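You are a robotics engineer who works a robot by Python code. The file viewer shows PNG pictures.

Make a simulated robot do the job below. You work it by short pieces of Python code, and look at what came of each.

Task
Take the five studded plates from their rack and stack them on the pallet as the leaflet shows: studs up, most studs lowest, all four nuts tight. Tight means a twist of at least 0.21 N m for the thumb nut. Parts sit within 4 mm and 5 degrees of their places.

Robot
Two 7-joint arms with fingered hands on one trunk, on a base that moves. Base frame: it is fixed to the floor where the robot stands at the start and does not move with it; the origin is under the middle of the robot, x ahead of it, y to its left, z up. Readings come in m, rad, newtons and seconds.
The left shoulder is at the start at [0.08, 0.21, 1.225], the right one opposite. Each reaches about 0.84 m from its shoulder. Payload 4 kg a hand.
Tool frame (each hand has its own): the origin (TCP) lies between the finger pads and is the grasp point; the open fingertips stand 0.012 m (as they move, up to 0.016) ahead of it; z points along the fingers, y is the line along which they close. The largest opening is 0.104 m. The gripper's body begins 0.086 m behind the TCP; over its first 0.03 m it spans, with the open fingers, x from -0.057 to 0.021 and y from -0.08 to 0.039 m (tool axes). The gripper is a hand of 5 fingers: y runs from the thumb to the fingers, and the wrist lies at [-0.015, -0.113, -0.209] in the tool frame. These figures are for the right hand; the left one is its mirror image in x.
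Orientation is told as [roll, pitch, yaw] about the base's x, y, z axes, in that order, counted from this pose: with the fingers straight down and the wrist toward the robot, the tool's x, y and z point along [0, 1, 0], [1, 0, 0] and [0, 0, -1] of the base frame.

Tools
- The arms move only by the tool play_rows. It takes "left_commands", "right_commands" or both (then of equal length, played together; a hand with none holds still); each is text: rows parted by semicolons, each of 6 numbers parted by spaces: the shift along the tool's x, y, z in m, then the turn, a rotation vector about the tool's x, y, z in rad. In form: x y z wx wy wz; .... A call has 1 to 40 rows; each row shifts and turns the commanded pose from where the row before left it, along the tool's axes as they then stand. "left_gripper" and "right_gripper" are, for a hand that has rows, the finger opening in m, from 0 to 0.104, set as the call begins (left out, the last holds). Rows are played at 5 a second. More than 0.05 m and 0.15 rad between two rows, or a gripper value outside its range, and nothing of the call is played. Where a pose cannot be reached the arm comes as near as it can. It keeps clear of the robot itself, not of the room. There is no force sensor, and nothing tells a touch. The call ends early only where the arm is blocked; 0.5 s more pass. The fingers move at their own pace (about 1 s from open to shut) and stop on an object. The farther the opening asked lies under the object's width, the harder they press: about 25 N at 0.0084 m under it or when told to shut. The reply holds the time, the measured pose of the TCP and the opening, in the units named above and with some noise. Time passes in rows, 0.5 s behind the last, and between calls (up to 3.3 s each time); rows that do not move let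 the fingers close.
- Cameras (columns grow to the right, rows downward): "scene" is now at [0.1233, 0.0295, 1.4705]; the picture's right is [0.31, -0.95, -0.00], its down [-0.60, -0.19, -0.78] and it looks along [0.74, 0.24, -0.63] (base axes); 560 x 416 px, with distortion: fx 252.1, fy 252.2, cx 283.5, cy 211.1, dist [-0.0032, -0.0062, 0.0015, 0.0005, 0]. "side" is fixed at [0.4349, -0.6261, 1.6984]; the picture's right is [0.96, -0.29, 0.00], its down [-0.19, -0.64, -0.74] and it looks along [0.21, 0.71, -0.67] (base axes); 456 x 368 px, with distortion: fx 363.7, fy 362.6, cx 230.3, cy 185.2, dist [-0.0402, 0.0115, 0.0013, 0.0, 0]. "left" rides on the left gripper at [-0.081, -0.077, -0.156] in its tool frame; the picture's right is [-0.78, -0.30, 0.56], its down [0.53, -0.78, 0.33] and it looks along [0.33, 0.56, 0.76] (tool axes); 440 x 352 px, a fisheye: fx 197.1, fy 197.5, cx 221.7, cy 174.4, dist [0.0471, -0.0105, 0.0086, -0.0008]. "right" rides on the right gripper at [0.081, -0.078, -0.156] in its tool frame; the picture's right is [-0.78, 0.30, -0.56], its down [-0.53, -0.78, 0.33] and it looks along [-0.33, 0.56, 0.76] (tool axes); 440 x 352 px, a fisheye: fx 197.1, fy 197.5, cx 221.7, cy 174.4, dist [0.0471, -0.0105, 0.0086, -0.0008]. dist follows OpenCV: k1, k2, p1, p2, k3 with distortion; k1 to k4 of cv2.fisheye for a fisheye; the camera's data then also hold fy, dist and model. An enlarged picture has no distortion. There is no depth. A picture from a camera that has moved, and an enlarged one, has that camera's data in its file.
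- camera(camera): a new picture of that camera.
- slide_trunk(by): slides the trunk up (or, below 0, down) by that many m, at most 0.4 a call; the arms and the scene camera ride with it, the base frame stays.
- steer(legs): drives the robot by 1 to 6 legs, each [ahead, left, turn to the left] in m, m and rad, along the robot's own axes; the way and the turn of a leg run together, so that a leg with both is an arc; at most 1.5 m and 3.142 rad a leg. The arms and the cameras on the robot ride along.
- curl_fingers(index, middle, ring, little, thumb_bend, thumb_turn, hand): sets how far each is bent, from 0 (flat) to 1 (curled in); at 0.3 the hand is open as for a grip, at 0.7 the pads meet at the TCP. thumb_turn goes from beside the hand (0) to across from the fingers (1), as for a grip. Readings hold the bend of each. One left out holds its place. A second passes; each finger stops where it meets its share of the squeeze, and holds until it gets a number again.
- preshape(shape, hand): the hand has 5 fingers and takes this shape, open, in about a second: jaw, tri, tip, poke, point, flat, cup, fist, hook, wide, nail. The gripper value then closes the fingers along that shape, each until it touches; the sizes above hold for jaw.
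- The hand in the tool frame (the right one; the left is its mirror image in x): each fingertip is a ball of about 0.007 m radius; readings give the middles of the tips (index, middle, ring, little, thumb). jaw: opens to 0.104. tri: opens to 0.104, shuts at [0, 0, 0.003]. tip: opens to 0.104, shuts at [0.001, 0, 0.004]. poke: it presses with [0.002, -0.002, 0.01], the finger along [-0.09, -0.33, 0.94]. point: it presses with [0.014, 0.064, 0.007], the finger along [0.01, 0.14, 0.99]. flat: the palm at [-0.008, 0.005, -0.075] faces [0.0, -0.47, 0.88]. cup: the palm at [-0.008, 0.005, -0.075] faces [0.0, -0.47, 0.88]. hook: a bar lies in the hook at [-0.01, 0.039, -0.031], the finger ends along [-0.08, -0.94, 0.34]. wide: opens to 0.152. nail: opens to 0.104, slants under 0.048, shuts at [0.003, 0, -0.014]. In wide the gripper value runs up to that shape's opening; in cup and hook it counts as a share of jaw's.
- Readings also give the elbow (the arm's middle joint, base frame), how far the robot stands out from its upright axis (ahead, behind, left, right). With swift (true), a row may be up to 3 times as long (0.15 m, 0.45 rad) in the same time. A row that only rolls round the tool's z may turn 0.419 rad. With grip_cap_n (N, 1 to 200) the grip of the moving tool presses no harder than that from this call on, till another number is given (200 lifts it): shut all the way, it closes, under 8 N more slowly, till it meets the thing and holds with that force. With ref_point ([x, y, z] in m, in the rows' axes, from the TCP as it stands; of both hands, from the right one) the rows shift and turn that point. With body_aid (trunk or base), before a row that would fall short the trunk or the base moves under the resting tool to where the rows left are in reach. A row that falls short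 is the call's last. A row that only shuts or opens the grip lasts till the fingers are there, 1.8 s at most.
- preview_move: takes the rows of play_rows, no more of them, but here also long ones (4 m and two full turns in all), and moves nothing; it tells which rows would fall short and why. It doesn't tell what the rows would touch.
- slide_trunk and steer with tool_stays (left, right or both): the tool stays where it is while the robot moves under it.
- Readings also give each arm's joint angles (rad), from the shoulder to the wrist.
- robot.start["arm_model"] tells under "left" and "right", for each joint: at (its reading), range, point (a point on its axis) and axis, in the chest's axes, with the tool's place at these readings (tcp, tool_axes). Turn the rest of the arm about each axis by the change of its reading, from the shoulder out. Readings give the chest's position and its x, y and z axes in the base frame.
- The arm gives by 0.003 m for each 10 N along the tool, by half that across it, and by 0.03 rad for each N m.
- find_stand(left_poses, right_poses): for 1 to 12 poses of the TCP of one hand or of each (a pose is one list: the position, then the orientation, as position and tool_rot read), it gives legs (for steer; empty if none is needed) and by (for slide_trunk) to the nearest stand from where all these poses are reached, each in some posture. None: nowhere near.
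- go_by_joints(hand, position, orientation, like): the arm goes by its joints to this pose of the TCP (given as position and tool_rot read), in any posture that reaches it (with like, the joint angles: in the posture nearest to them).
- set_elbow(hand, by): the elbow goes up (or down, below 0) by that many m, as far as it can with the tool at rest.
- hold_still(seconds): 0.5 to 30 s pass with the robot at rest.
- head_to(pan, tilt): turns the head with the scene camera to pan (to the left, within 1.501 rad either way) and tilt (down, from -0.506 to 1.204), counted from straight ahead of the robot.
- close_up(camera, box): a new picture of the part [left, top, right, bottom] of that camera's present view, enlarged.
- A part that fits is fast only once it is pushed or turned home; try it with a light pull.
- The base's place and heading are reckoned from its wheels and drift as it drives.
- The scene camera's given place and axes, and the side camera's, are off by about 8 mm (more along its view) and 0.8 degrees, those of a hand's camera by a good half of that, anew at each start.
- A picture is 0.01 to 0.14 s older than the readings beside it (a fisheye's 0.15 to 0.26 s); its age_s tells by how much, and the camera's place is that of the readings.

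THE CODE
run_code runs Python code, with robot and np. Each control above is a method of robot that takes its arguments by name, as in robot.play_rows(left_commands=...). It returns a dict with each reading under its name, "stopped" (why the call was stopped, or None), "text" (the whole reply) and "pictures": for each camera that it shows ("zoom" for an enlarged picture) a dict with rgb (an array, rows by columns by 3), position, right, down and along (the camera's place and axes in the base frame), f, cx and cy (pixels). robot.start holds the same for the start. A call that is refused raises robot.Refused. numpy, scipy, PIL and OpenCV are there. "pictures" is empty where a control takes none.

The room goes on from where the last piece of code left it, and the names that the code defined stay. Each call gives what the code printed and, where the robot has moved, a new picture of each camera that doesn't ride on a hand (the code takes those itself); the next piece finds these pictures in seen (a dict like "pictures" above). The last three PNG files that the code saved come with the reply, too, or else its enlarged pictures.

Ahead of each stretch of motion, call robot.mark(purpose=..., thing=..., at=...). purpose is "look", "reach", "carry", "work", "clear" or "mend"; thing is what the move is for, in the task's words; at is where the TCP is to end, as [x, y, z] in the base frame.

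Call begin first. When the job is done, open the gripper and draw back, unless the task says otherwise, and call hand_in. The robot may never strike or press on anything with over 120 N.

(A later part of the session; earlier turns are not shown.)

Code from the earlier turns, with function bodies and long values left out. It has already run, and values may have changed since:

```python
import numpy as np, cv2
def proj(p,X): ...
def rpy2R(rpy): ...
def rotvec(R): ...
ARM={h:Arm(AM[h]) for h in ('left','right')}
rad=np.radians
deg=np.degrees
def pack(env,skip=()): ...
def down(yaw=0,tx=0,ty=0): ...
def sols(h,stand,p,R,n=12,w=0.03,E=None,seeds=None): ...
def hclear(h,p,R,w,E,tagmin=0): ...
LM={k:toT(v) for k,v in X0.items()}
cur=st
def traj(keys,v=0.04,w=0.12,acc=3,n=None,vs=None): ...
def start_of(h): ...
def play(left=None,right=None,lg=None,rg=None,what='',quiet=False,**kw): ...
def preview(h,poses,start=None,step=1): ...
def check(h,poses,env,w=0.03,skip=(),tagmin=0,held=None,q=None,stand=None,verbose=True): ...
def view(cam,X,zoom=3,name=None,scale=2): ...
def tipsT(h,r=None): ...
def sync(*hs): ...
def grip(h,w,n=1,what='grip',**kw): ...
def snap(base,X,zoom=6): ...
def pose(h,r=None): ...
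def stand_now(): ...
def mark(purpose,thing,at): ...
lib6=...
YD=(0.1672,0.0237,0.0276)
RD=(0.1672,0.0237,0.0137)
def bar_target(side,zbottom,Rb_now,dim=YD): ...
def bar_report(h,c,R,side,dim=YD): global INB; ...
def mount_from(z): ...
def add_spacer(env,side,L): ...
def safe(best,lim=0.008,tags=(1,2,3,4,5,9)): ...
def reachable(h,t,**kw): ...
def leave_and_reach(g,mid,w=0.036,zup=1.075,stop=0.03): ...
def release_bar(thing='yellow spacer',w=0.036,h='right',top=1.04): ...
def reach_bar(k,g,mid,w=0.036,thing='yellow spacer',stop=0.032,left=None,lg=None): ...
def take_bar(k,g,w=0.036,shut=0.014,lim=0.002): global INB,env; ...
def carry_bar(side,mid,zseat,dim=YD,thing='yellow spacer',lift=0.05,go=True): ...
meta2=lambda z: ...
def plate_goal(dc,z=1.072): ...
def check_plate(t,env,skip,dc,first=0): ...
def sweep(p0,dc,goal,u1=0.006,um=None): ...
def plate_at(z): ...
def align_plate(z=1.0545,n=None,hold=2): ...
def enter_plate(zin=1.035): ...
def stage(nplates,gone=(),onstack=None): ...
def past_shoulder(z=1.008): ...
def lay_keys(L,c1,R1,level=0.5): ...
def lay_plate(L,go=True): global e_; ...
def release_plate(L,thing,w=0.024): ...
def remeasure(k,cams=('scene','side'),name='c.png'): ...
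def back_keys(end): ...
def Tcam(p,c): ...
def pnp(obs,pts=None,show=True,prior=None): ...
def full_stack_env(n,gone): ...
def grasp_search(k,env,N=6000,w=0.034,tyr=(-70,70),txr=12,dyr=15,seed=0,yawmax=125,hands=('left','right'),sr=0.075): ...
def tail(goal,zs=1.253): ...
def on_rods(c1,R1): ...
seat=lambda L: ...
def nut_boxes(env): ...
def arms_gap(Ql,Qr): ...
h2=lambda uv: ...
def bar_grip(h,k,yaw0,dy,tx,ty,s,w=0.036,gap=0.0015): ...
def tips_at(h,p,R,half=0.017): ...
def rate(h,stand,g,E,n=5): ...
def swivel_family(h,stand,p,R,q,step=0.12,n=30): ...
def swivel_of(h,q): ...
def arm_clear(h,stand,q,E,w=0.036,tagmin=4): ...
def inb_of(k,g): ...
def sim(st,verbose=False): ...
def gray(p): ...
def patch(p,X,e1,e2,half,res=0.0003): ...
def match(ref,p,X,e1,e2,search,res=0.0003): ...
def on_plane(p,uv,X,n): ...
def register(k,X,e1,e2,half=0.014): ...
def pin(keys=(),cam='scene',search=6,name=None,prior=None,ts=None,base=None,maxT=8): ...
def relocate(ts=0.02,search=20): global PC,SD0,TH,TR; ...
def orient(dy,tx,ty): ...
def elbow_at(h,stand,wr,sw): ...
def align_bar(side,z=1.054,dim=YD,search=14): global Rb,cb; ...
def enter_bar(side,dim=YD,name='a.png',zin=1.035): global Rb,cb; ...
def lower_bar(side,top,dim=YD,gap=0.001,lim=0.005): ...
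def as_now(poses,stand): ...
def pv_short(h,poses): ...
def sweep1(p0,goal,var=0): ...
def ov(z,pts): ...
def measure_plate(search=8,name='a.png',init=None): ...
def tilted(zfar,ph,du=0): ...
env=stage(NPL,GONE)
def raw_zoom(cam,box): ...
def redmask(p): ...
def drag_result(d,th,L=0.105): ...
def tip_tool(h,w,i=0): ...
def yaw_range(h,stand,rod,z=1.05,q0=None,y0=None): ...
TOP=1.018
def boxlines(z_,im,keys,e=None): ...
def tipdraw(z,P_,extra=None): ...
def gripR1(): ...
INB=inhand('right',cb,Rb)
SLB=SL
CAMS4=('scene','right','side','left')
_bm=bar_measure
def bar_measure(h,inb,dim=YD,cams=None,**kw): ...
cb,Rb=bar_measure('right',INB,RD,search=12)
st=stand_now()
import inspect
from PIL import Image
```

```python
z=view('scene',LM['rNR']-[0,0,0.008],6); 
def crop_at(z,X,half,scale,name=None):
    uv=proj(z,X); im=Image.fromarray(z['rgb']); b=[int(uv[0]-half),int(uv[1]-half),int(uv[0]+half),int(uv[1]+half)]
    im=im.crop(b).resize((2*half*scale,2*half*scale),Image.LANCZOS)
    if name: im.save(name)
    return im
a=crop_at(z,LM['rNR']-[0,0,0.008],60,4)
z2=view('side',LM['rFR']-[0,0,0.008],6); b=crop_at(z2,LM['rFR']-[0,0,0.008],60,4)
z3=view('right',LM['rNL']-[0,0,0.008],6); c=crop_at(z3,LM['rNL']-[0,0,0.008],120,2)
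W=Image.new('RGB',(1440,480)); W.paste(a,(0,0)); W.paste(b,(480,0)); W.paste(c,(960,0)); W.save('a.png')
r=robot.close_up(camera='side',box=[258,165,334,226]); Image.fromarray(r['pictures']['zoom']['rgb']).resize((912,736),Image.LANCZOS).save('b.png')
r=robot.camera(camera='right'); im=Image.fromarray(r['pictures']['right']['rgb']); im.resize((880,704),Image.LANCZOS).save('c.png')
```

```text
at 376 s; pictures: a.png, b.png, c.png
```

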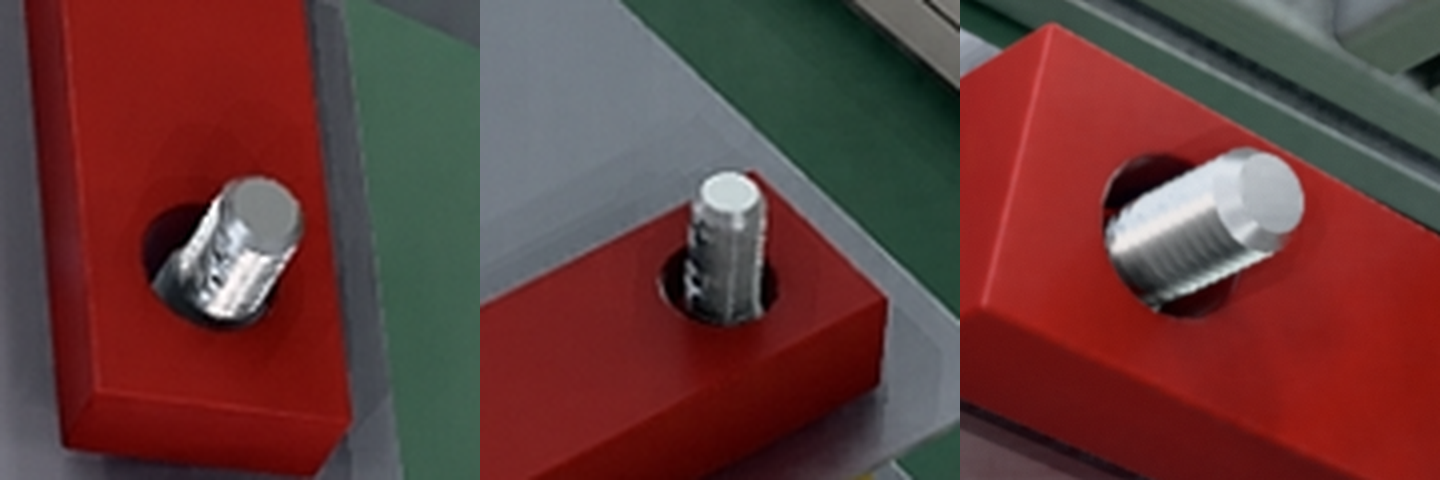

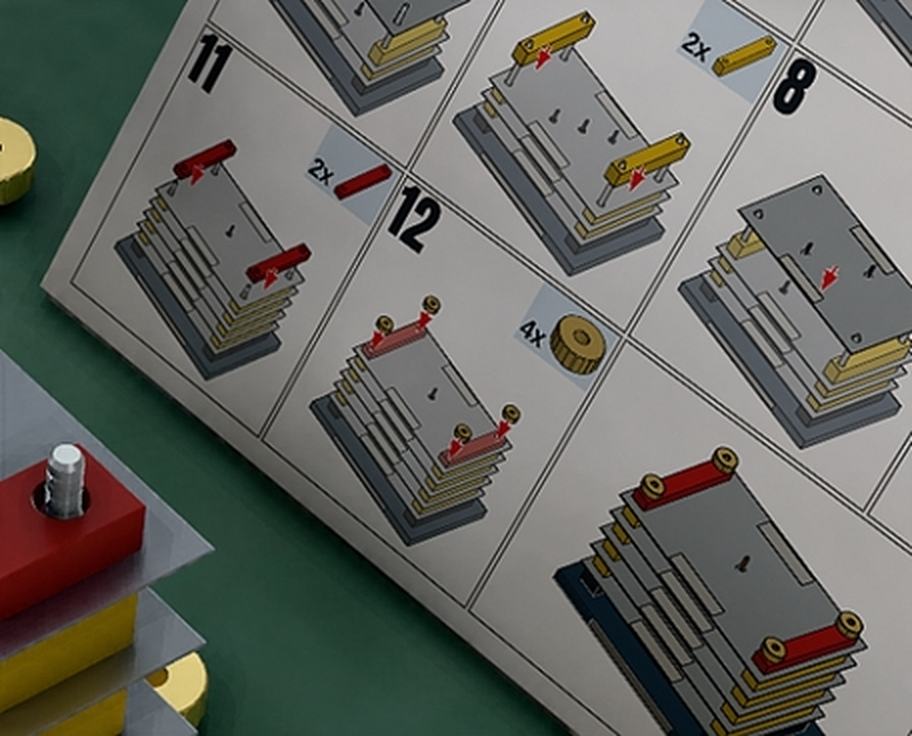

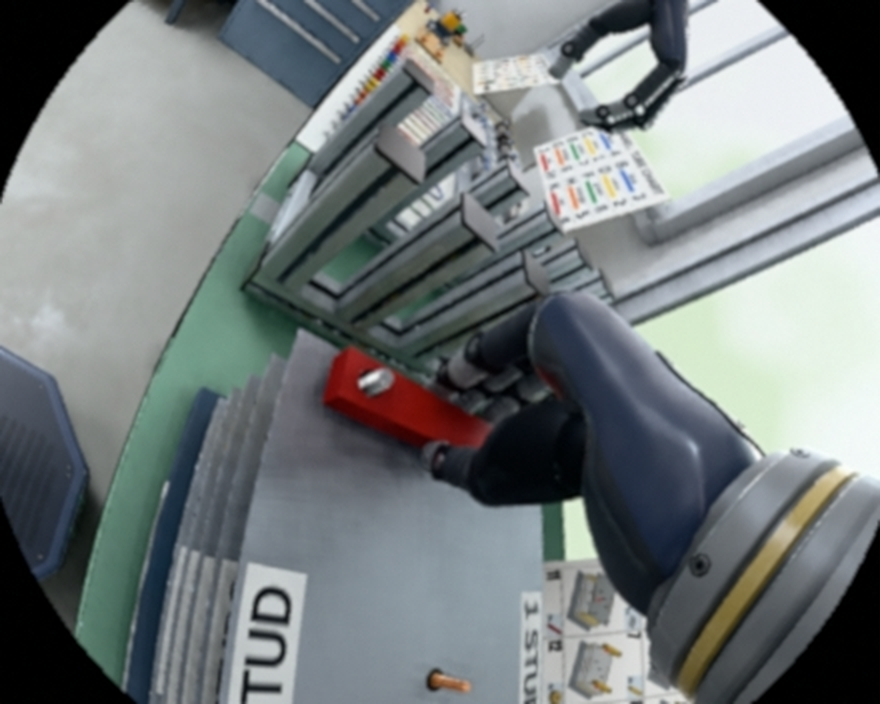

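```python
print({k:LM[k].round(4) for k in ['N1','N2','N3','N4','rNL','rFL','rNR','rFR']})
st0=stand_now(); print(st0)
def nut_pose(h,c,yaw,zt,tx=0,ty=0):
    R=down(yaw,tx,ty); off=np.array([-0.0025 if h=='right' else 0.0025,-0.0008,0])
    return np.array([c[0],c[1],zt])-R@off,R
for h,k,yaws in (('right','N4',(70,80,90)),('right','N3',(100,110,120)),('left','N1',(-100,-110,-120)),('left','N2',(-30,0,30))):
    E=pack(env,(k,'table'))
    for zt in (1.34,1.28,1.24,1.2):
        out=[]
        for y in yaws:
            p,R=nut_pose(h,LM[k],np.radians(y),0.8665)
            s=sols(h,(st0[0],st0[1],st0[2],zt),p,R,n=10,w=0.046,E=E)
            out.append('%d: %s'%(y,'--' if not s else 'self %.3f env %.3f mg %.2f'%(s[0][2],s[0][3],s[0][4])))
        print(h,k,zt,' | '.join(out))
```

```text
{'N1': array([0.1539, 0.1118, 0.8668]), 'N2': array([0.2482, 0.1272, 0.8668]), 'N3': array([ 0.1567, -0.0641,  0.8668]), 'N4': array([ 0.1532, -0.126 ,  0.8668]), 'rNL': array([-0.0703,  0.1244,  1.0465]), 'rFL': array([0.0691, 0.1244, 1.0468]), 'rNR': array([-0.0703, -0.125 ,  1.0467]), 'rFR': array([ 0.0692, -0.1249,  1.0467])}
(np.float64(-0.43973860875020576), np.float64(0.030059677245563073), np.float64(-0.006711489300060602), np.float64(1.3401))
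right N4 1.34 70: self 0.192 env 0.063 mg 0.57 | 80: self 0.286 env 0.074 mg 0.39 | 90: self 0.254 env 0.078 mg 0.13
right N4 1.28 70: self 0.211 env 0.062 mg 0.68 | 80: self 0.293 env 0.071 mg 0.64 | 90: self 0.283 env 0.081 mg 0.47
right N4 1.24 70: self 0.314 env 0.063 mg 0.34 | 80: self 0.311 env 0.072 mg 0.41 | 90: self 0.305 env 0.082 mg 0.45
right N4 1.2 70: self 0.315 env 0.062 mg 0.38 | 80: self 0.314 env 0.072 mg 0.44 | 90: self 0.309 env 0.081 mg 0.47
right N3 1.34 100: -- | 110: -- | 120: --
right N3 1.28 100: self 0.269 env 0.046 mg 0.24 | 110: -- | 120: --
right N3 1.24 100: self 0.285 env 0.052 mg 0.41 | 110: self 0.260 env 0.033 mg 0.14 | 120: --
right N3 1.2 100: self 0.292 env 0.052 mg 0.44 | 110: self 0.281 env 0.048 mg 0.31 | 120: --
left N1 1.34 -100: -- | -110: -- | -120: --
left N1 1.28 -100: self 0.258 env 0.006 mg 0.32 | -110: -- | -120: --
left N1 1.24 -100: self 0.280 env 0.006 mg 0.47 | -110: self 0.224 env 0.012 mg 0.24 | -120: --
left N1 1.2 -100: self 0.293 env 0.006 mg 0.45 | -110: self 0.208 env 0.012 mg 0.29 | -120: self 0.265 env 0.021 mg 0.10
left N2 1.34 -30: self 0.180 env 0.027 mg 0.33 | 0: self 0.235 env 0.012 mg 0.47 | 30: self 0.170 env 0.018 mg 0.20
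left N2 1.28 -30: self 0.197 env 0.028 mg 0.40 | 0: self 0.274 env 0.011 mg 0.61 | 30: self 0.257 env 0.016 mg 0.51
left N2 1.24 -30: self 0.183 env 0.026 mg 0.60 | 0: self 0.280 env 0.011 mg 0.56 | 30: self 0.168 env 0.021 mg 0.27
left N2 1.2 -30: self 0.300 env 0.018 mg 0.66 | 0: self 0.288 env 0.007 mg 0.87 | 30: self 0.271 env 0.016 mg 0.42
at 376 s; pictures: none, as the robot has not moved
```

```python
for zt in (1.34,1.28,1.24,1.2):
    st=(st0[0],st0[1],st0[2],zt)
    print(zt,[(h,rod,yaw_range(h,st,rod,z=1.05)) for h,rod in (('right','rFR'),('right','rNR'),('left','rFL'),('left','rNL'))])
print(ARM['right'].rng.round(2), ARM['right'].p.round(3))
for k in ['N1','N2','N3','N4']:
    for h,yaws in (('right',range(-120,161,10)),('left',range(-160,121,10))):
        E=pack(env,(k,'table')); out=[]
        for y in yaws:
            p,R=nut_pose(h,LM[k],np.radians(y),0.8665); d,n,t,wr=hclear(h,p,R,0.046,E)
            sh=np.array([st0[0]+0.078,st0[1]+(0.21 if h=='left' else -0.21)])
            if d>0.003: out.append('%d:%.0f(%.2f)'%(y,d*1000,np.linalg.norm(wr[:2]-sh)))
        print(k,h,' '.join(out))
```

```text
1.34 [('right', 'rFR', (-120, 169)), ('right', 'rNR', (-30, 239)), ('left', 'rFL', (-170, 119)), ('left', 'rNL', (-250, 9))]
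1.28 [('right', 'rFR', (-120, 149)), ('right', 'rNR', (-80, 239)), ('left', 'rFL', (-160, 119)), ('left', 'rNL', (-250, 69))]
1.24 [('right', 'rFR', (-120, 139)), ('right', 'rNR', (-90, 199)), ('left', 'rFL', (-150, 109)), ('left', 'rNL', (-200, 79))]
1.2 [('right', 'rFR', (-100, 139)), ('right', 'rNR', (-90, 179)), ('left', 'rFL', (-140, 89)), ('left', 'rNL', (-180, 79))]
[[-1.87  1.87]
 [-1.15  2.16]
 [-2.57  2.57]
 [ 0.03  2.57]
 [-2.86  2.86]
 [-2.01  2.01]
 [-3.    3.  ]] [[ 0.077 -0.21   0.07 ]
 [ 0.078 -0.21   0.   ]
 [ 0.106 -0.295 -0.008]
 [ 0.156 -0.498 -0.038]
 [ 0.229 -0.462  0.018]
 [ 0.394 -0.426  0.131]
 [ 0.437 -0.426  0.075]]
N1 right 120:7(0.62) 130:7(0.63) 140:4(0.65)
N1 left -140:4(0.61) -130:7(0.60) -120:11(0.58) -110:15(0.57) -100:11(0.55) -90:5(0.53) -80:4(0.51) -70:3(0.49)
N2 right -120:4(0.77) 30:7(0.57) 40:9(0.58) 50:11(0.59) 60:11(0.60) 70:9(0.62) 80:7(0.63)
N2 left -160:5(0.73) -50:4(0.55) -40:8(0.53) -30:11(0.52) -20:16(0.51) -10:19(0.51) 0:14(0.51) 10:13(0.51) 20:16(0.52) 30:20(0.53) 40:20(0.54) 50:15(0.56) 60:11(0.58) 70:7(0.60)
N3 right -90:4(0.56) 100:4(0.55) 110:10(0.57) 120:14(0.59) 130:10(0.60) 140:7(0.62) 150:5(0.63) 160:4(0.63)
N3 left -160:4(0.69) -150:5(0.67) 90:4(0.66)
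N4 right 70:5(0.49) 80:6(0.51) 90:7(0.53) 100:5(0.55) 140:3(0.61)
N4 left -140:4(0.68) -130:7(0.66) -120:7(0.64)
at 376 s; pictures: none, as the robot has not moved
```

```python
p0,R0_=start_of('right')
gN4=nut_pose('right',LM['N4'],np.radians(82),0.8665)
Rg=gN4[1]
from scipy.spatial.transform import Rotation as Rot, Slerp
def slerpR(Ra,Rb,s): return Rot.from_rotvec(s*rotvec(Rb@Ra.T)).as_matrix()@Ra
keysA=[(p0,R0_),(p0+[0,0.004,0.018],R0_),(p0+[0.004,0.0,0.05],slerpR(R0_,Rg,0.1))]
tA=[(p0,R0_)]+traj(keysA,v=0.02,acc=2.5)
keysAll=keysA+[(np.array([0.05,0.03,1.105]),slerpR(R0_,Rg,0.6)),(np.array([0.135,-0.09,1.105]),Rg),(np.r_[gN4[0][:2],1.04],Rg),(np.r_[gN4[0][:2],0.97],Rg),(np.r_[gN4[0][:2],0.905],Rg)]
t=[(p0,R0_)]+traj(keysAll,v=0.035,acc=4)
print(len(t)); 
for p,R in t: print(p.round(4))
Q,best=check('right',t[4:],env,0.046)
print(best)
print(preview('right',t))
```

```text
21
[-0.0273  0.1163  1.0333]
[-0.0273  0.1176  1.0371]
[-0.0273  0.1202  1.0488]
[-0.0261  0.1192  1.0688]
[-0.0161  0.1085  1.0904]
[0.0051 0.0842 1.0988]
[0.0266 0.0589 1.1031]
[0.0477 0.0329 1.105 ]
[0.0682 0.0064 1.105 ]
[ 0.0884 -0.0203  1.105 ]
[ 0.108  -0.0475  1.105 ]
[ 0.1266 -0.0753  1.105 ]
[ 0.1411 -0.1026  1.0969]
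[ 0.1482 -0.1185  1.0685]
[ 0.1509 -0.1249  1.036 ]
[ 0.1509 -0.1249  1.0025]
[ 0.1509 -0.1249  0.9691]
[ 0.1509 -0.1249  0.9411]
[ 0.1509 -0.1249  0.921 ]
[ 0.1509 -0.1249  0.909 ]
[ 0.1509 -0.1249  0.905 ]
right 17 rows; ik err 0.0000 at 16; joint margin 0.54 at 16; self 0.172; {0: (0.03, 'N4_1', 16), 1: (0.024, 'stack', 14), 2: (0.041, 'stack', 16), 3: (0.053, 'rodFR', 16), 4: (0.098, 'rodFR', 16), 5: (0.161, 'rodNR', 16)}
{np.int64(0): (0.03, 'N4_1', 16), np.int64(1): (0.024, 'stack', 14), np.int64(2): (0.041, 'stack', 16), np.int64(3): (0.053, 'rodFR', 16), np.int64(4): (0.098, 'rodFR', 16), np.int64(5): (0.161, 'rodNR', 16)}
{'stopped': None, 'text': 'every row is in reach\nright fingertips at the last pose, as now bent (base frame): [[0.77, 0.028, 0.897], [0.788, 0.035, 0.894], [0.803, 0.038, 0.904], [0.818, 0.041, 0.917], [0.787, -0.001, 0.9]]', 'every row is in reach': '', 'right fingertips at the last pose, as now bent (base frame)': [[0.77, 0.028, 0.897], [0.788, 0.035, 0.894], [0.803, 0.038, 0.904], [0.818, 0.041, 0.917], [0.787, -0.001, 0.9]], 'pictures': {}}
at 376 s; pictures: scene, side
```

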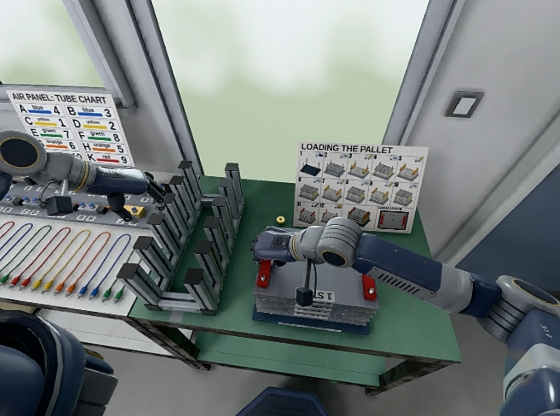

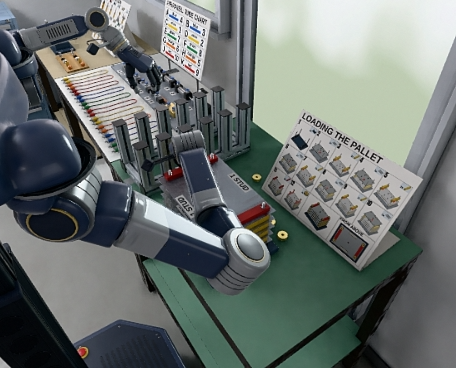

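```python
p0,R0_=start_of('right')
keysA=[(p0,R0_),(p0+[0,0.003,0.015],R0_),(p0+[0.006,-0.002,0.055],slerpR(R0_,Rg,0.15))]
t=[(p0,R0_)]+traj(keysA,v=0.02,acc=3)
for p,R in t: print(p.round(4))
mark('clear','red bar',t[-1][0])
r=play(right=t,rg=0.046,what='release R1')
print(r['right_shape'],r['right_fingertips'],r['right_grip_width'])
RD=globals().get('RD'); print(RD)
```

```text
[-0.0273  0.1163  1.0333]
[-0.0273  0.1171  1.0363]
[-0.0273  0.1191  1.0455]
[-0.0265  0.1191  1.0612]
[-0.024   0.1174  1.0765]
[-0.022   0.1153  1.0854]
[-0.0213  0.1143  1.0883]
release R1 right t 378.5 at [-0.019   0.1141  1.0883] off mm [ 2.3 -0.2 -0. ] deg [ 0.12  0.08 -0.31] grip 0.0455
jaw [[0.0059, 0.0303, 0.0045], [-0.0107, 0.0306, 0.0045], [-0.0276, 0.0316, 0.0007], [-0.0412, 0.032, -0.012], [-0.0001, -0.0308, 0.0039]] 0.0455
(0.1672, 0.0237, 0.0137)
at 379 s; pictures: scene, side
```

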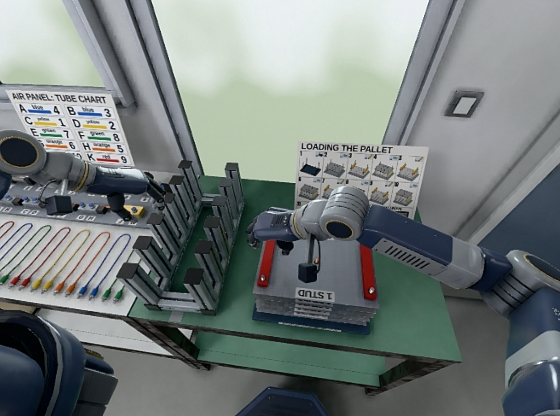

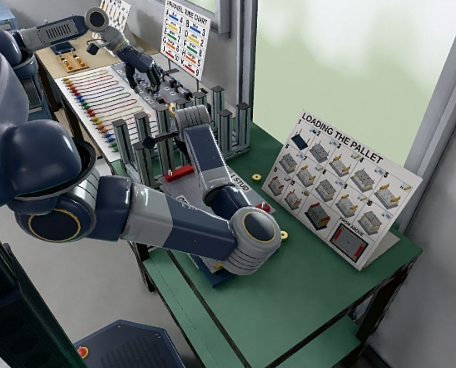

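```python
c0,Rb0=bar_target(1,1.018,np.eye(3),RD); print(c0,Rb0.round(2))
c,R=bar_measure('right',None,RD,cams=('scene','right','left'),search=12,name='a.png',init=(c0,Rb0))
print('bar top centre',c.round(4),'off deg',deg(rotvec(R@Rb0.T)).round(2))
```

```text
[-6.11337171e-04  1.24366392e-01  1.03170000e+00] [[ 1. -0.  0.]
 [ 0.  1.  0.]
 [ 0.  0.  1.]]
scene pinned by 8 of 8; shift mm [-0. -0. -0.] deg [-0.01 -0.   -0.  ] []
right pinned by 3 of 3; shift mm [-0.4 -1.7 -0.6] deg [0.02 0.12 0.02] []
   fit rejected
left pinned by 12 of 13; shift mm [-0.5 -1.9 -1.2] deg [-0.18 -0.11  0.02] ['N2']
edges [('scene', 66), ('scene', 83), ('right', 21), ('right', 47), ('left', 117), ('left', 79)] median px 0.49 sd mm [0.07 0.06 0.09] deg [0.34 0.08 0.07] 
bar top centre [-7.000e-04  1.240e-01  1.031e+00] off deg [-0.59  0.09 -0.09]
at 379 s; pictures: a.png
```

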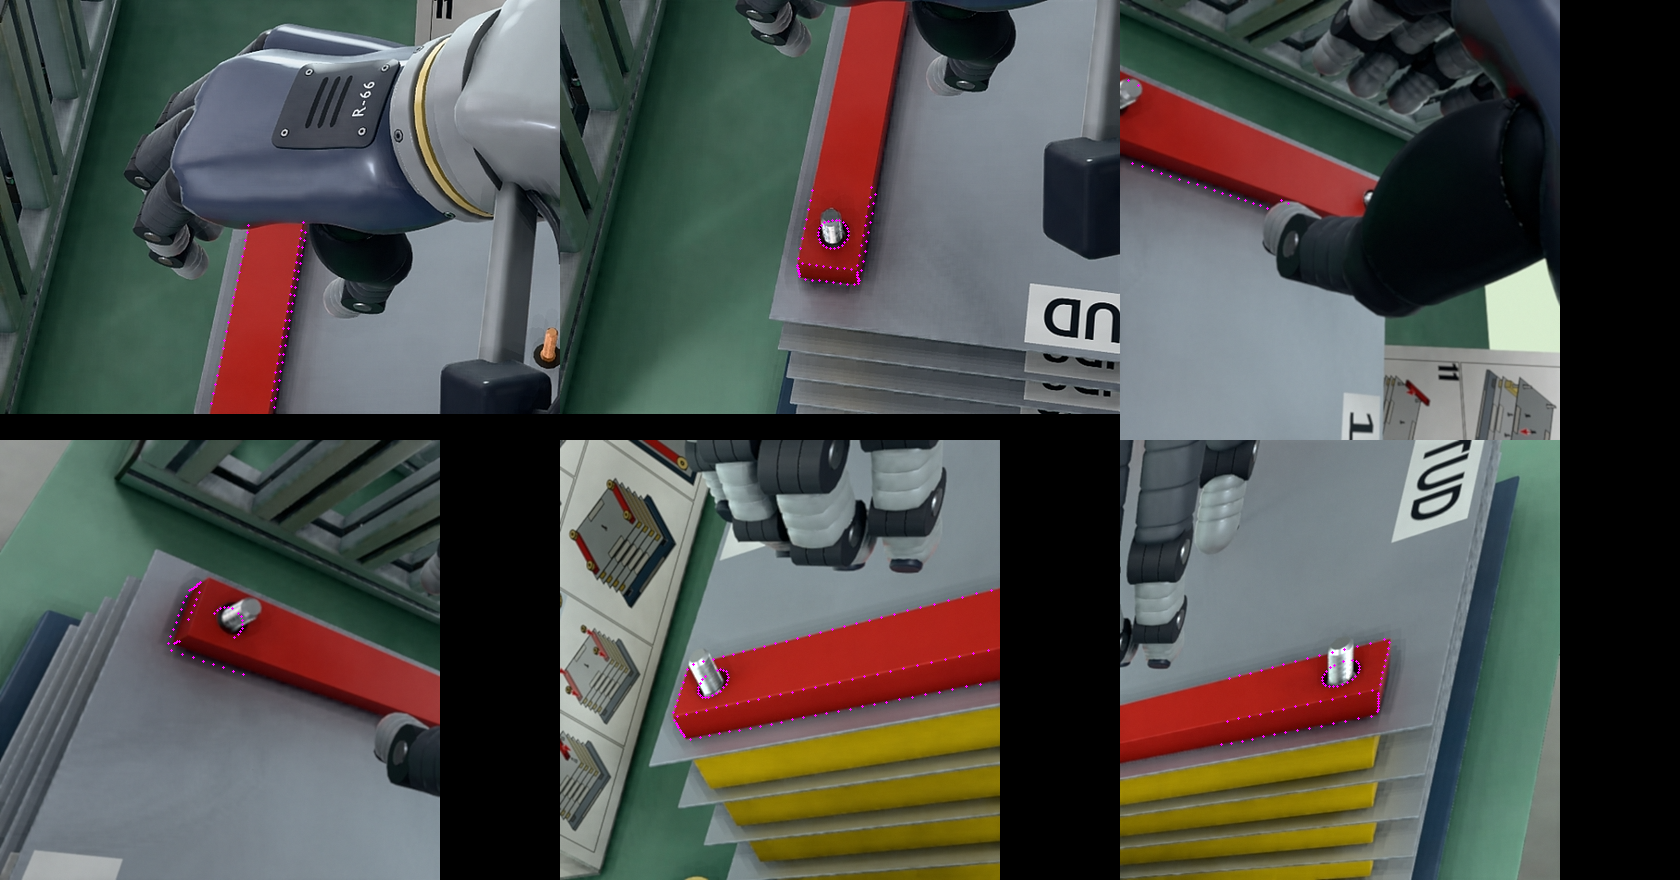

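```python
sync('right'); p0,R0_=start_of('right')
keys=[(p0,R0_),(np.array([0.05,0.03,1.102]),slerpR(R0_,Rg,0.6)),(np.array([0.135,-0.09,1.1]),Rg),(np.r_[gN4[0][:2],1.04],Rg),(np.r_[gN4[0][:2],0.97],Rg),(np.r_[gN4[0][:2],0.897],Rg)]
t=traj(keys,v=0.038,acc=3); t=t+[t[-1]]
Q,best=check('right',t,env,0.046); safe(best,0.008)
mark('reach','thumb nut',gN4[0])
r=play(right=t,what='reach N4')
zs=[view('right',LM['N4'],3,'a.png'),view('side',LM['N4'],6,'b.png')]
```

```text
right 17 rows; ik err 0.0000 at 15; joint margin 0.51 at 16; self 0.174; {0: (0.023, 'N4_1', 16), 1: (0.024, 'stack', 13), 2: (0.039, 'stack', 15), 3: (0.05, 'redR', 16), 4: (0.093, 'stack', 16), 5: (0.156, 'rodNR', 16)}
reach N4 right t 382.2 at [ 0.1532 -0.1237  0.8968] off mm [ 2.3  1.1 -0.2] deg [-0.06 -0.05  0.13] grip 0.0455
at 382 s; pictures: scene, side, a.png, b.png
```

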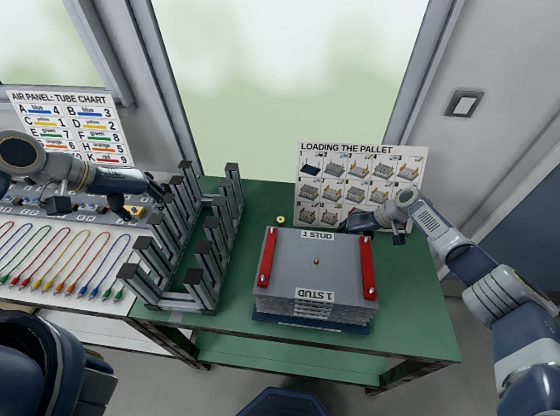

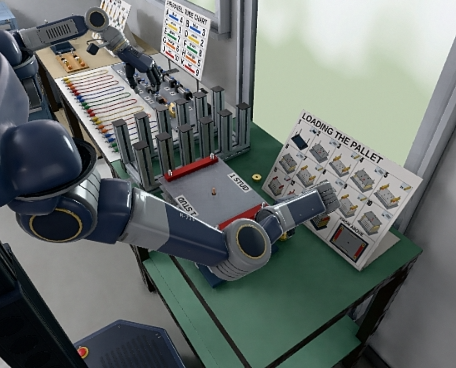

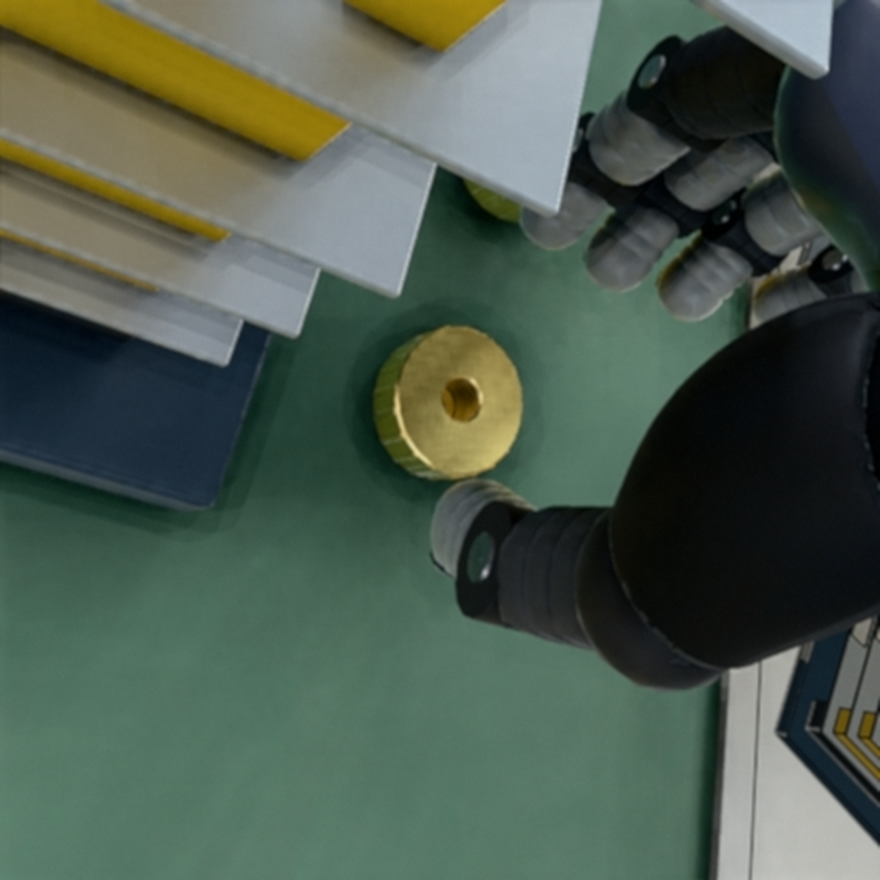

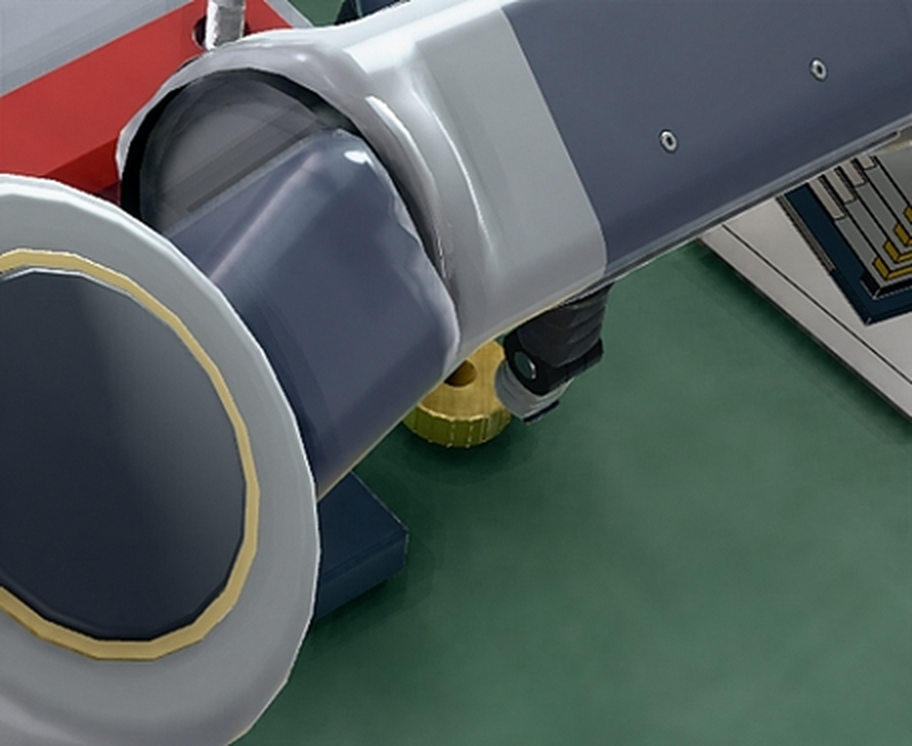

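```python
from scipy.optimize import least_squares
from scipy.ndimage import gaussian_filter, map_coordinates
from PIL import ImageDraw
NUT=dict(r=0.0155,h=0.016,rh=0.0043)
def nut_axis(t): 
    n=np.array([t[0],t[1],1.0]); return n/np.linalg.norm(n)
def nut_model(cam,n,c,nd=None):
    """points in the nut's frame (angle, radius kind, height), by view"""
    e1=np.cross([0,1,0],n); e1/=np.linalg.norm(e1); e2=np.cross(n,e1)
    d=cam-c; a0=np.arctan2(d@e2,d@e1); D=np.hypot(d@e1,d@e2); b=np.arccos(min(1,NUT['r']/max(D,1e-6)))
    M=[]
    for a in np.linspace(b,2*np.pi-b,26)[1:-1]: M.append((a0+a,0,0.0,0))
    for a in np.linspace(-b,b,22)[1:-1]: M.append((a0+a,0,1.0,0))
    for s in(-1,1):
        for f in(0.25,0.5,0.75): M.append((a0+s*b,0,f,1))
    for a in np.linspace(0,2*np.pi,16,endpoint=False): M.append((a,1,0.0,0))
    return np.array(M)
def nut_pts(M,c,n,nd):
    e1=np.cross([0,1,0],n); e1/=np.linalg.norm(e1); e2=np.cross(n,e1)
    rad_=np.cos(M[:,0])[:,None]*e1+np.sin(M[:,0])[:,None]*e2
    r=np.where(M[:,1]==1,nd['rh'],nd['r'])
    X=c+rad_*r[:,None]-n*(M[:,2]*nd['h'])[:,None]
    T=np.where(M[:,3:4]==1,n[None],np.cross(n,rad_))
    return X,T,rad_
def nut_obs(z,c,n,search,OC,hole=True,nd=NUT):
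    M=nut_model(z['position'],n,c); X,T,rad_=nut_pts(M,c,n,nd)
    uv=proj(z,X); tv=proj(z,X+T*1e-4)-uv; nv=np.c_[tv[:,1],-tv[:,0]]; nv/=np.linalg.norm(nv,axis=1)[:,None]
    ctr=np.where(M[:,1:2]==1,proj(z,c)[None],proj(z,c-n*nd['h']/2)[None]); nv*=np.sign(((uv-ctr)*nv).sum(1))[:,None]
    ok=np.ones(len(M),bool) if OC is None else OC(z,X)
    if not hole: ok&=M[:,1]==0
    im=z['rgb'].astype(float); Y=gaussian_filter(np.minimum(im[...,0],im[...,1])-im[...,2],0.8); G=gaussian_filter(im.mean(2),0.8); Yn=Y/(3*G+30)
    H,W=Y.shape; ok&=(uv[:,0]>search+4)&(uv[:,0]<W-search-4)&(uv[:,1]>search+4)&(uv[:,1]<H-search-4)
    s=np.arange(-search-3,search+3.01,0.25); out=[]
    for i in np.where(ok)[0]:
        P=uv[i]+s[:,None]*nv[i]; co=[P[:,1],P[:,0]]
        if M[i,1]==1:
            g=np.gradient(map_coordinates(G,co,order=1),s); g[np.abs(s)>search]=0; j=g.argmax()
            if g[j]<5: continue
        else:
            y=map_coordinates(Y,co,order=1); yn=map_coordinates(Yn,co,order=1); g=-np.gradient(y,s)
            good=np.zeros(len(s),bool); good[12:-12]=(yn[:-24]>0.05)&(yn[24:]<0.05); g=g*good; j=g.argmax()
            if g[j]<2.5: continue
        w=np.clip(g[max(0,j-6):j+7]-0.6*g[j],0,None); sj=(s[max(0,j-6):j+7]*w).sum()/w.sum()
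        out.append((M[i],uv[i]+sj*nv[i],nv[i]))
    return out
def nut_fit(pics,c,t=(0,0),searches=(16,10,6,4,3),OC=None,hole=True,pz=None,pt=0.05,pc=0.02,name=None,free=False,wts=None,show=True):
    c0=np.array(c,float); t0=np.array(t,float); x=np.r_[c0,t0,NUT['r'],NUT['h'],NUT['rh']]; d0=x[5:].copy()
    ND=lambda x:dict(r=x[5],h=x[6],rh=x[7])
    for s in searches:
        OB=[nut_obs(z,x[:3],nut_axis(x[3:5]),s,OC,hole,ND(x)) for z in pics]
        A=[(z,np.array([o[0] for o in ob]),np.array([o[1] for o in ob]),np.array([o[2] for o in ob]),1 if wts is None else wts[i]) for i,(z,ob) in enumerate(zip(pics,OB)) if len(ob)>=4]
        def data(x):
            return np.concatenate([((proj(z,nut_pts(M,x[:3],nut_axis(x[3:5]),ND(x))[0])-U)*N).sum(1)*w for z,M,U,N,w in A])
        k=max(0.7,s/5)
        def f(x):
            e=data(x)/k; e=np.sign(e)*np.sqrt(np.log1p(e*e))
            pr=(x[:3]-c0)/pc
            if pz: pr[2]=(x[2]-c0[2])/pz
            return np.r_[e,pr,(x[3:5]-t0)/pt,(x[5:]-d0)/(0.002 if free else 1e-6)]
        so=least_squares(f,x,x_scale=np.r_[[1e-3]*3,.03,.03,[1e-3]*3]); x=so.x
    sd=np.sqrt(np.diag(np.linalg.inv(so.jac.T@so.jac))); e=data(x)
    if show: print('nut top',x[:3].round(4),'tilt deg',deg(x[3:5]).round(1),'sd mm',(sd[:3]*1000).round(2),'sd deg',deg(sd[3:5]).round(1),'n',[(z['cam'],len(M)) for z,M,_,_,_ in A],'med px %.2f'%np.median(np.abs(e)),(x[5:]*1000).round(2) if free else '')
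    if name:
        W=Image.new('RGB',(420*len(pics),420))
        for i,(z,ob) in enumerate(zip(pics,OB)):
            n=nut_axis(x[3:5]); u=proj(z,x[:3]-n*0.008); half=int(max(40,1.9*np.abs(proj(z,nut_pts(nut_model(z['position'],n,x[:3]),x[:3],n,ND(x))[0])-u).max())); b=np.array([int(u[0])-half,int(u[1])-half]); k=420/(2*half)
            im=Image.fromarray(z['rgb']).crop([b[0],b[1],b[0]+2*half,b[1]+2*half]).resize((420,420),Image.LANCZOS); d=ImageDraw.Draw(im)
            for q in (proj(z,nut_pts(nut_model(z['position'],n,x[:3]),x[:3],n,ND(x))[0])-b+0.5)*k: d.ellipse([q[0]-1,q[1]-1,q[0]+1,q[1]+1],fill=(255,0,255))
            for o in ob:
                q=(o[1]-b+0.5)*k; d.ellipse([q[0]-1,q[1]-1,q[0]+1,q[1]+1],fill=(0,255,255))
            W.paste(im,(420*i,0))
        W.save(name)
    nut_fit.x=x
    return x[:3],x[3:5]
zr=view('right',LM['N4']-[0,0,0.008],6)
c,t_=nut_fit([zr],LM['N4'],searches=(30,20,10,6,4,3),pz=0.0003,pt=0.003,free=True,name='a.png')
c,t_=nut_fit([zr],LM['N4'],searches=(30,20,10,6,4,3),name='b.png')
print(pose('right')[0], LM['N4'])
bl=pin(['N1','N2','rNR','rFR','rNL','rFL'],'left',10,prior=(0.004,0.012)); bs=pin(SLB)
c2,t2=nut_fit([snap(bl,LM['N2'],6),snap(bs,LM['N2'],6),view('side',LM['N2'],6)],LM['N2'],searches=(8,6,4,3),pt=0.003,free=True,name='c.png')
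```

```text
nut top [ 0.1532 -0.1263  0.8668] tilt deg [ 0.1 -0. ] sd mm [0.16 0.1  0.3 ] sd deg [0.2 0.2] n [('right', 66)] med px 0.25 [14.95  9.32  4.36]
nut top [ 0.1654 -0.1197  0.8465] tilt deg [ 5.4 -0.2] sd mm [0.23 0.15 0.43] sd deg [0.6 0.7] n [('right', 54)] med px 0.76 
[ 0.15320603 -0.12374613  0.8968    ] [ 0.15322307 -0.12602363  0.86681238]
left pinned by 16 of 16; shift mm [-0.2 -2.  -1.3] deg [-0.19 -0.1   0.03] []
scene pinned by 15 of 15; shift mm [-0.   0.1  0. ] deg [-0.01  0.   -0.01] []
nut top [0.2483 0.1275 0.8666] tilt deg [ 0. -0.] sd mm [0.08 0.05 0.11] sd deg [0.2 0.2] n [('left', 66), ('scene', 66), ('side', 66)] med px 0.21 [14.9  10.31  4.42]
at 382 s; pictures: a.png, b.png, c.png
```

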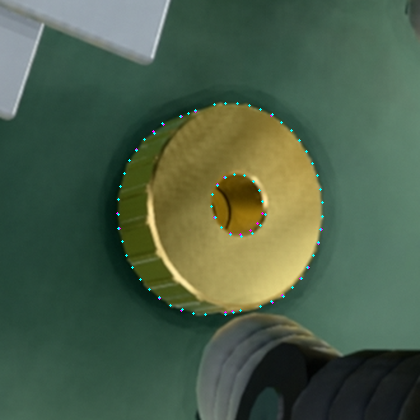

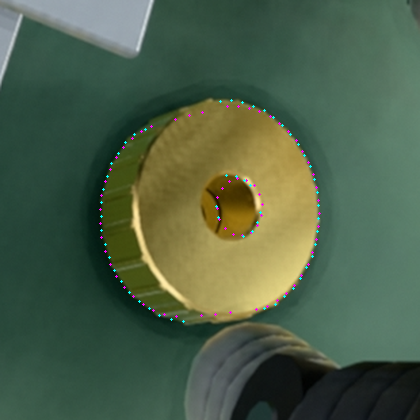

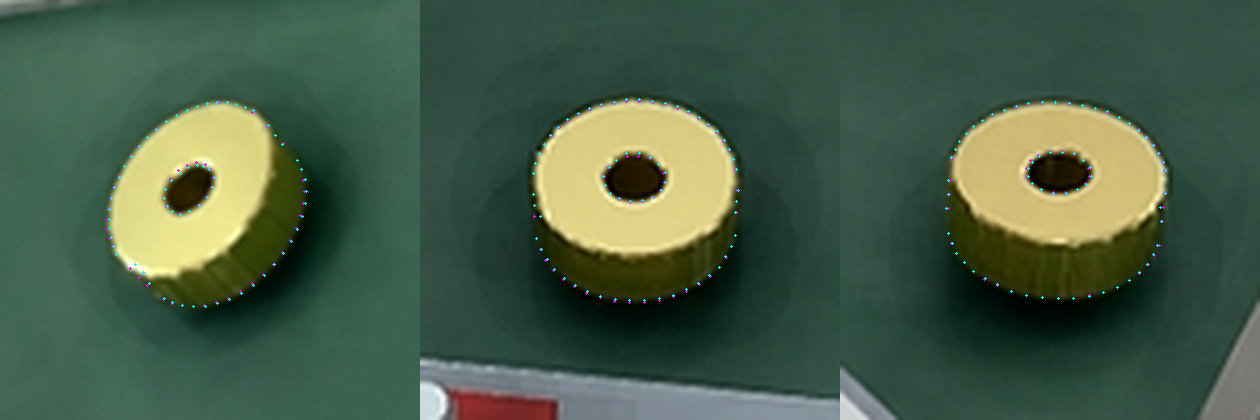

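```python
NUT.update(r=0.01492,h=0.0099,rh=0.0044)
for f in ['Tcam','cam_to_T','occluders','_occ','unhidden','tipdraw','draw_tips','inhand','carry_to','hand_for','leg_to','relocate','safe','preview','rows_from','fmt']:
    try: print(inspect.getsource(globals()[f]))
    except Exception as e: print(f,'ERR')
for i in range(4):
    r=robot.camera(camera='right'); pc=Tcam(r['pictures']['right'],'right')
    print(r.get('right_position'),r.get('right_tool_rot'),np.round(r['pictures']['right']['position'],4),pc['position'].round(4), r.get('time_s'))
```

```text
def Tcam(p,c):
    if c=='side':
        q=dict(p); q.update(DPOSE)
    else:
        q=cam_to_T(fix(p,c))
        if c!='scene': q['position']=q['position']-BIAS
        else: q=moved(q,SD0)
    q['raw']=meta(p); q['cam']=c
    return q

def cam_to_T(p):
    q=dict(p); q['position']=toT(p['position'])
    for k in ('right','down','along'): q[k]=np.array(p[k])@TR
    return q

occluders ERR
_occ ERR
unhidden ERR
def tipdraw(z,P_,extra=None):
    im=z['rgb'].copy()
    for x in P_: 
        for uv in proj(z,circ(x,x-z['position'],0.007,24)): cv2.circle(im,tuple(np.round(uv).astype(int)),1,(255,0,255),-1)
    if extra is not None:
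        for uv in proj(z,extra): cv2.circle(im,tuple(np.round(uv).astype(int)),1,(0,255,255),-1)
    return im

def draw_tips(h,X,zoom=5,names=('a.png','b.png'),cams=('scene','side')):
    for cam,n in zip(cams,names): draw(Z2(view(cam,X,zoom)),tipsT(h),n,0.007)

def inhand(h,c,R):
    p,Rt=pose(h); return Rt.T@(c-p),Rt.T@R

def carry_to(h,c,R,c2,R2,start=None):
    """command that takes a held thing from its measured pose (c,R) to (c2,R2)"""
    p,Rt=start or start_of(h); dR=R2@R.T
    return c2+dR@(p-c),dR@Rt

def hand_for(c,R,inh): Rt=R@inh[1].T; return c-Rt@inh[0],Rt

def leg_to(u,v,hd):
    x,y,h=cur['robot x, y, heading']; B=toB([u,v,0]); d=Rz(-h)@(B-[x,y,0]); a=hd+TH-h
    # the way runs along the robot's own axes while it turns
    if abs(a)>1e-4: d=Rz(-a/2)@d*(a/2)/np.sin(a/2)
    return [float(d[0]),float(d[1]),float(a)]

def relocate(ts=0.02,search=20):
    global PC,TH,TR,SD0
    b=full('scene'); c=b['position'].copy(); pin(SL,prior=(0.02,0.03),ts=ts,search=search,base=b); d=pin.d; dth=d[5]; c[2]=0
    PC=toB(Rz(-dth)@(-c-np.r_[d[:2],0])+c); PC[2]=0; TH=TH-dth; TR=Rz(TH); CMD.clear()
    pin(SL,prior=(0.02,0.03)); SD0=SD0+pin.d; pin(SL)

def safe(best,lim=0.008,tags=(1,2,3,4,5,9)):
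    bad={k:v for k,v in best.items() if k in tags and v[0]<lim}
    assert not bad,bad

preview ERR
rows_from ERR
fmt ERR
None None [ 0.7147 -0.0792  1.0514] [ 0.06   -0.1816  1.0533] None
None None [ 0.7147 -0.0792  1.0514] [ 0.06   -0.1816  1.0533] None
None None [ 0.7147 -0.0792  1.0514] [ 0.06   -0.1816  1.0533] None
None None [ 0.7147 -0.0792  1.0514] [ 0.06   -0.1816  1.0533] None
at 382 s; pictures: none, as the robot has not moved
```

```python
pr=r['pictures']['right']; Rt=rpy2R(cur['right_tool_rot']); 
print('cam in tool by reading',(Rt.T@(np.array(pr['position'])-cur['right_position'])).round(4), (Rt.T@np.array(pr['along'])).round(3))
zr=view('right',LM['N4']+[0,0,0.012],3.3)
Image.fromarray(tipdraw(zr,tipsT('right'))).resize((880,880),Image.LANCZOS).save('a.png')
zs_=view('side',LM['N4']+[0,0,0.012],6)
Image.fromarray(tipdraw(zs_,tipsT('right'))).resize((912,736),Image.LANCZOS).save('b.png')
c,t_=nut_fit([view('right',LM['N4']-[0,0,0.005],6)],LM['N4'],searches=(20,10,6,4,3),pt=0.003)
p,R=pose('right'); print('nut top in tool',(R.T@(c-p)).round(4),'cmd',start_of('right')[0].round(4))
print(tipsT('right').round(4))
```

```text
cam in tool by reading [ 0.0813 -0.077  -0.1546] [-0.334  0.554  0.763]
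nut top [ 0.1538 -0.1259  0.8657] tilt deg [ 0.  -0.1] sd mm [0.14 0.08 0.28] sd deg [0.2 0.2] n [('right', 66)] med px 0.34 
nut top in tool [-0.0009 -0.002   0.0311] cmd [ 0.1509 -0.1249  0.897 ]
[[ 0.1515 -0.0929  0.8923]
 [ 0.168  -0.0949  0.8923]
 [ 0.1849 -0.0962  0.8961]
 [ 0.1984 -0.0977  0.9088]
 [ 0.1491 -0.1543  0.8929]]
at 382 s; pictures: a.png, b.png
```

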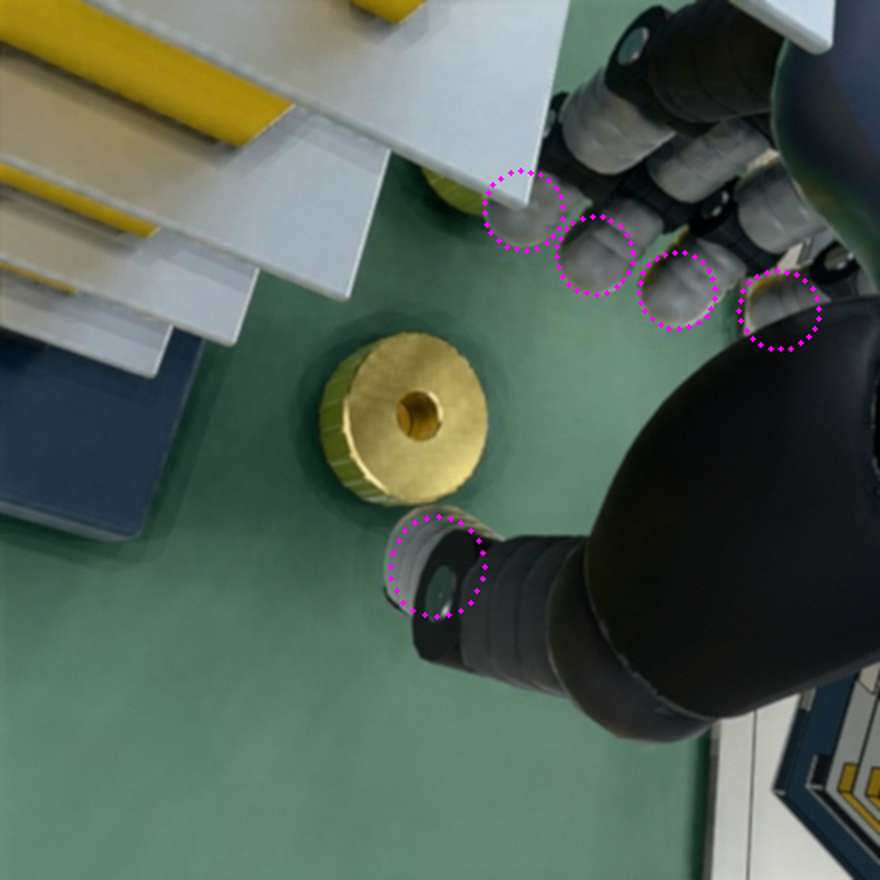

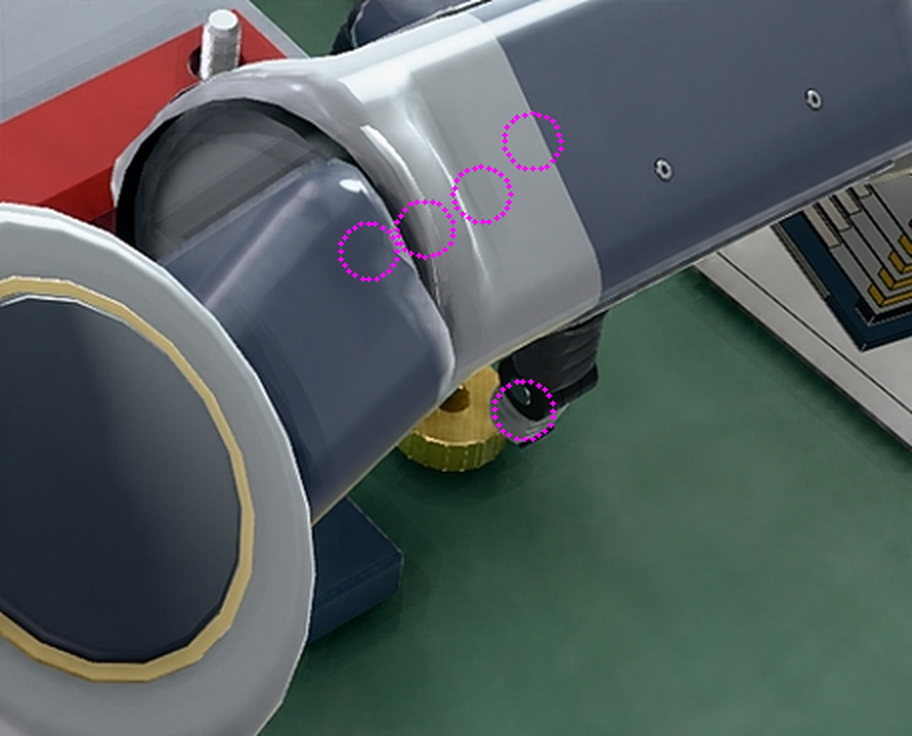

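```python
NOFF={'right':np.array([-0.0025,-0.0012,-0.0005]),'left':np.array([0.0025,-0.0012,-0.0005])}
pc,Rc_=start_of('right'); d=np.array([-0.0009,-0.002,0.0305])-NOFF['right']; d[:2]*=0.8
goal=(pc+Rc_@d,Rc_); print(goal[0])
t=traj([(pc,Rc_),goal],v=0.012,acc=2)
r=play(right=t,what='down N4')
r=grip('right',0.018,grip_cap_n=200)
zr=view('right',LM['N4'],4)
Image.fromarray(tipdraw(zr,tipsT('right'))).resize((880,880),Image.LANCZOS).save('a.png')
```

```text
[ 0.14950213 -0.12533912  0.866     ]
down N4 right t 383.7 at [ 0.149  -0.1248  0.8663] off mm [-0.5  0.6  0.3] deg [-0.06 -0.05  0.13] grip 0.0455
grip right t 384.8 at [ 0.1493 -0.1253  0.8654] off mm [-0.2  0.1 -0.6] deg [-0.06 -0.05  0.02] grip 0.0241
[0.63, 0.59, 0.65, 0.65, 0.61, 1.0] [[0.0064, 0.0173, 0.0023], [-0.0107, 0.0207, 0.0044], [-0.0273, 0.0156, -0.0002], [-0.0413, 0.0169, -0.0115], [0.0009, -0.0152, 0.0015]]
at 385 s; pictures: scene, side, a.png
```

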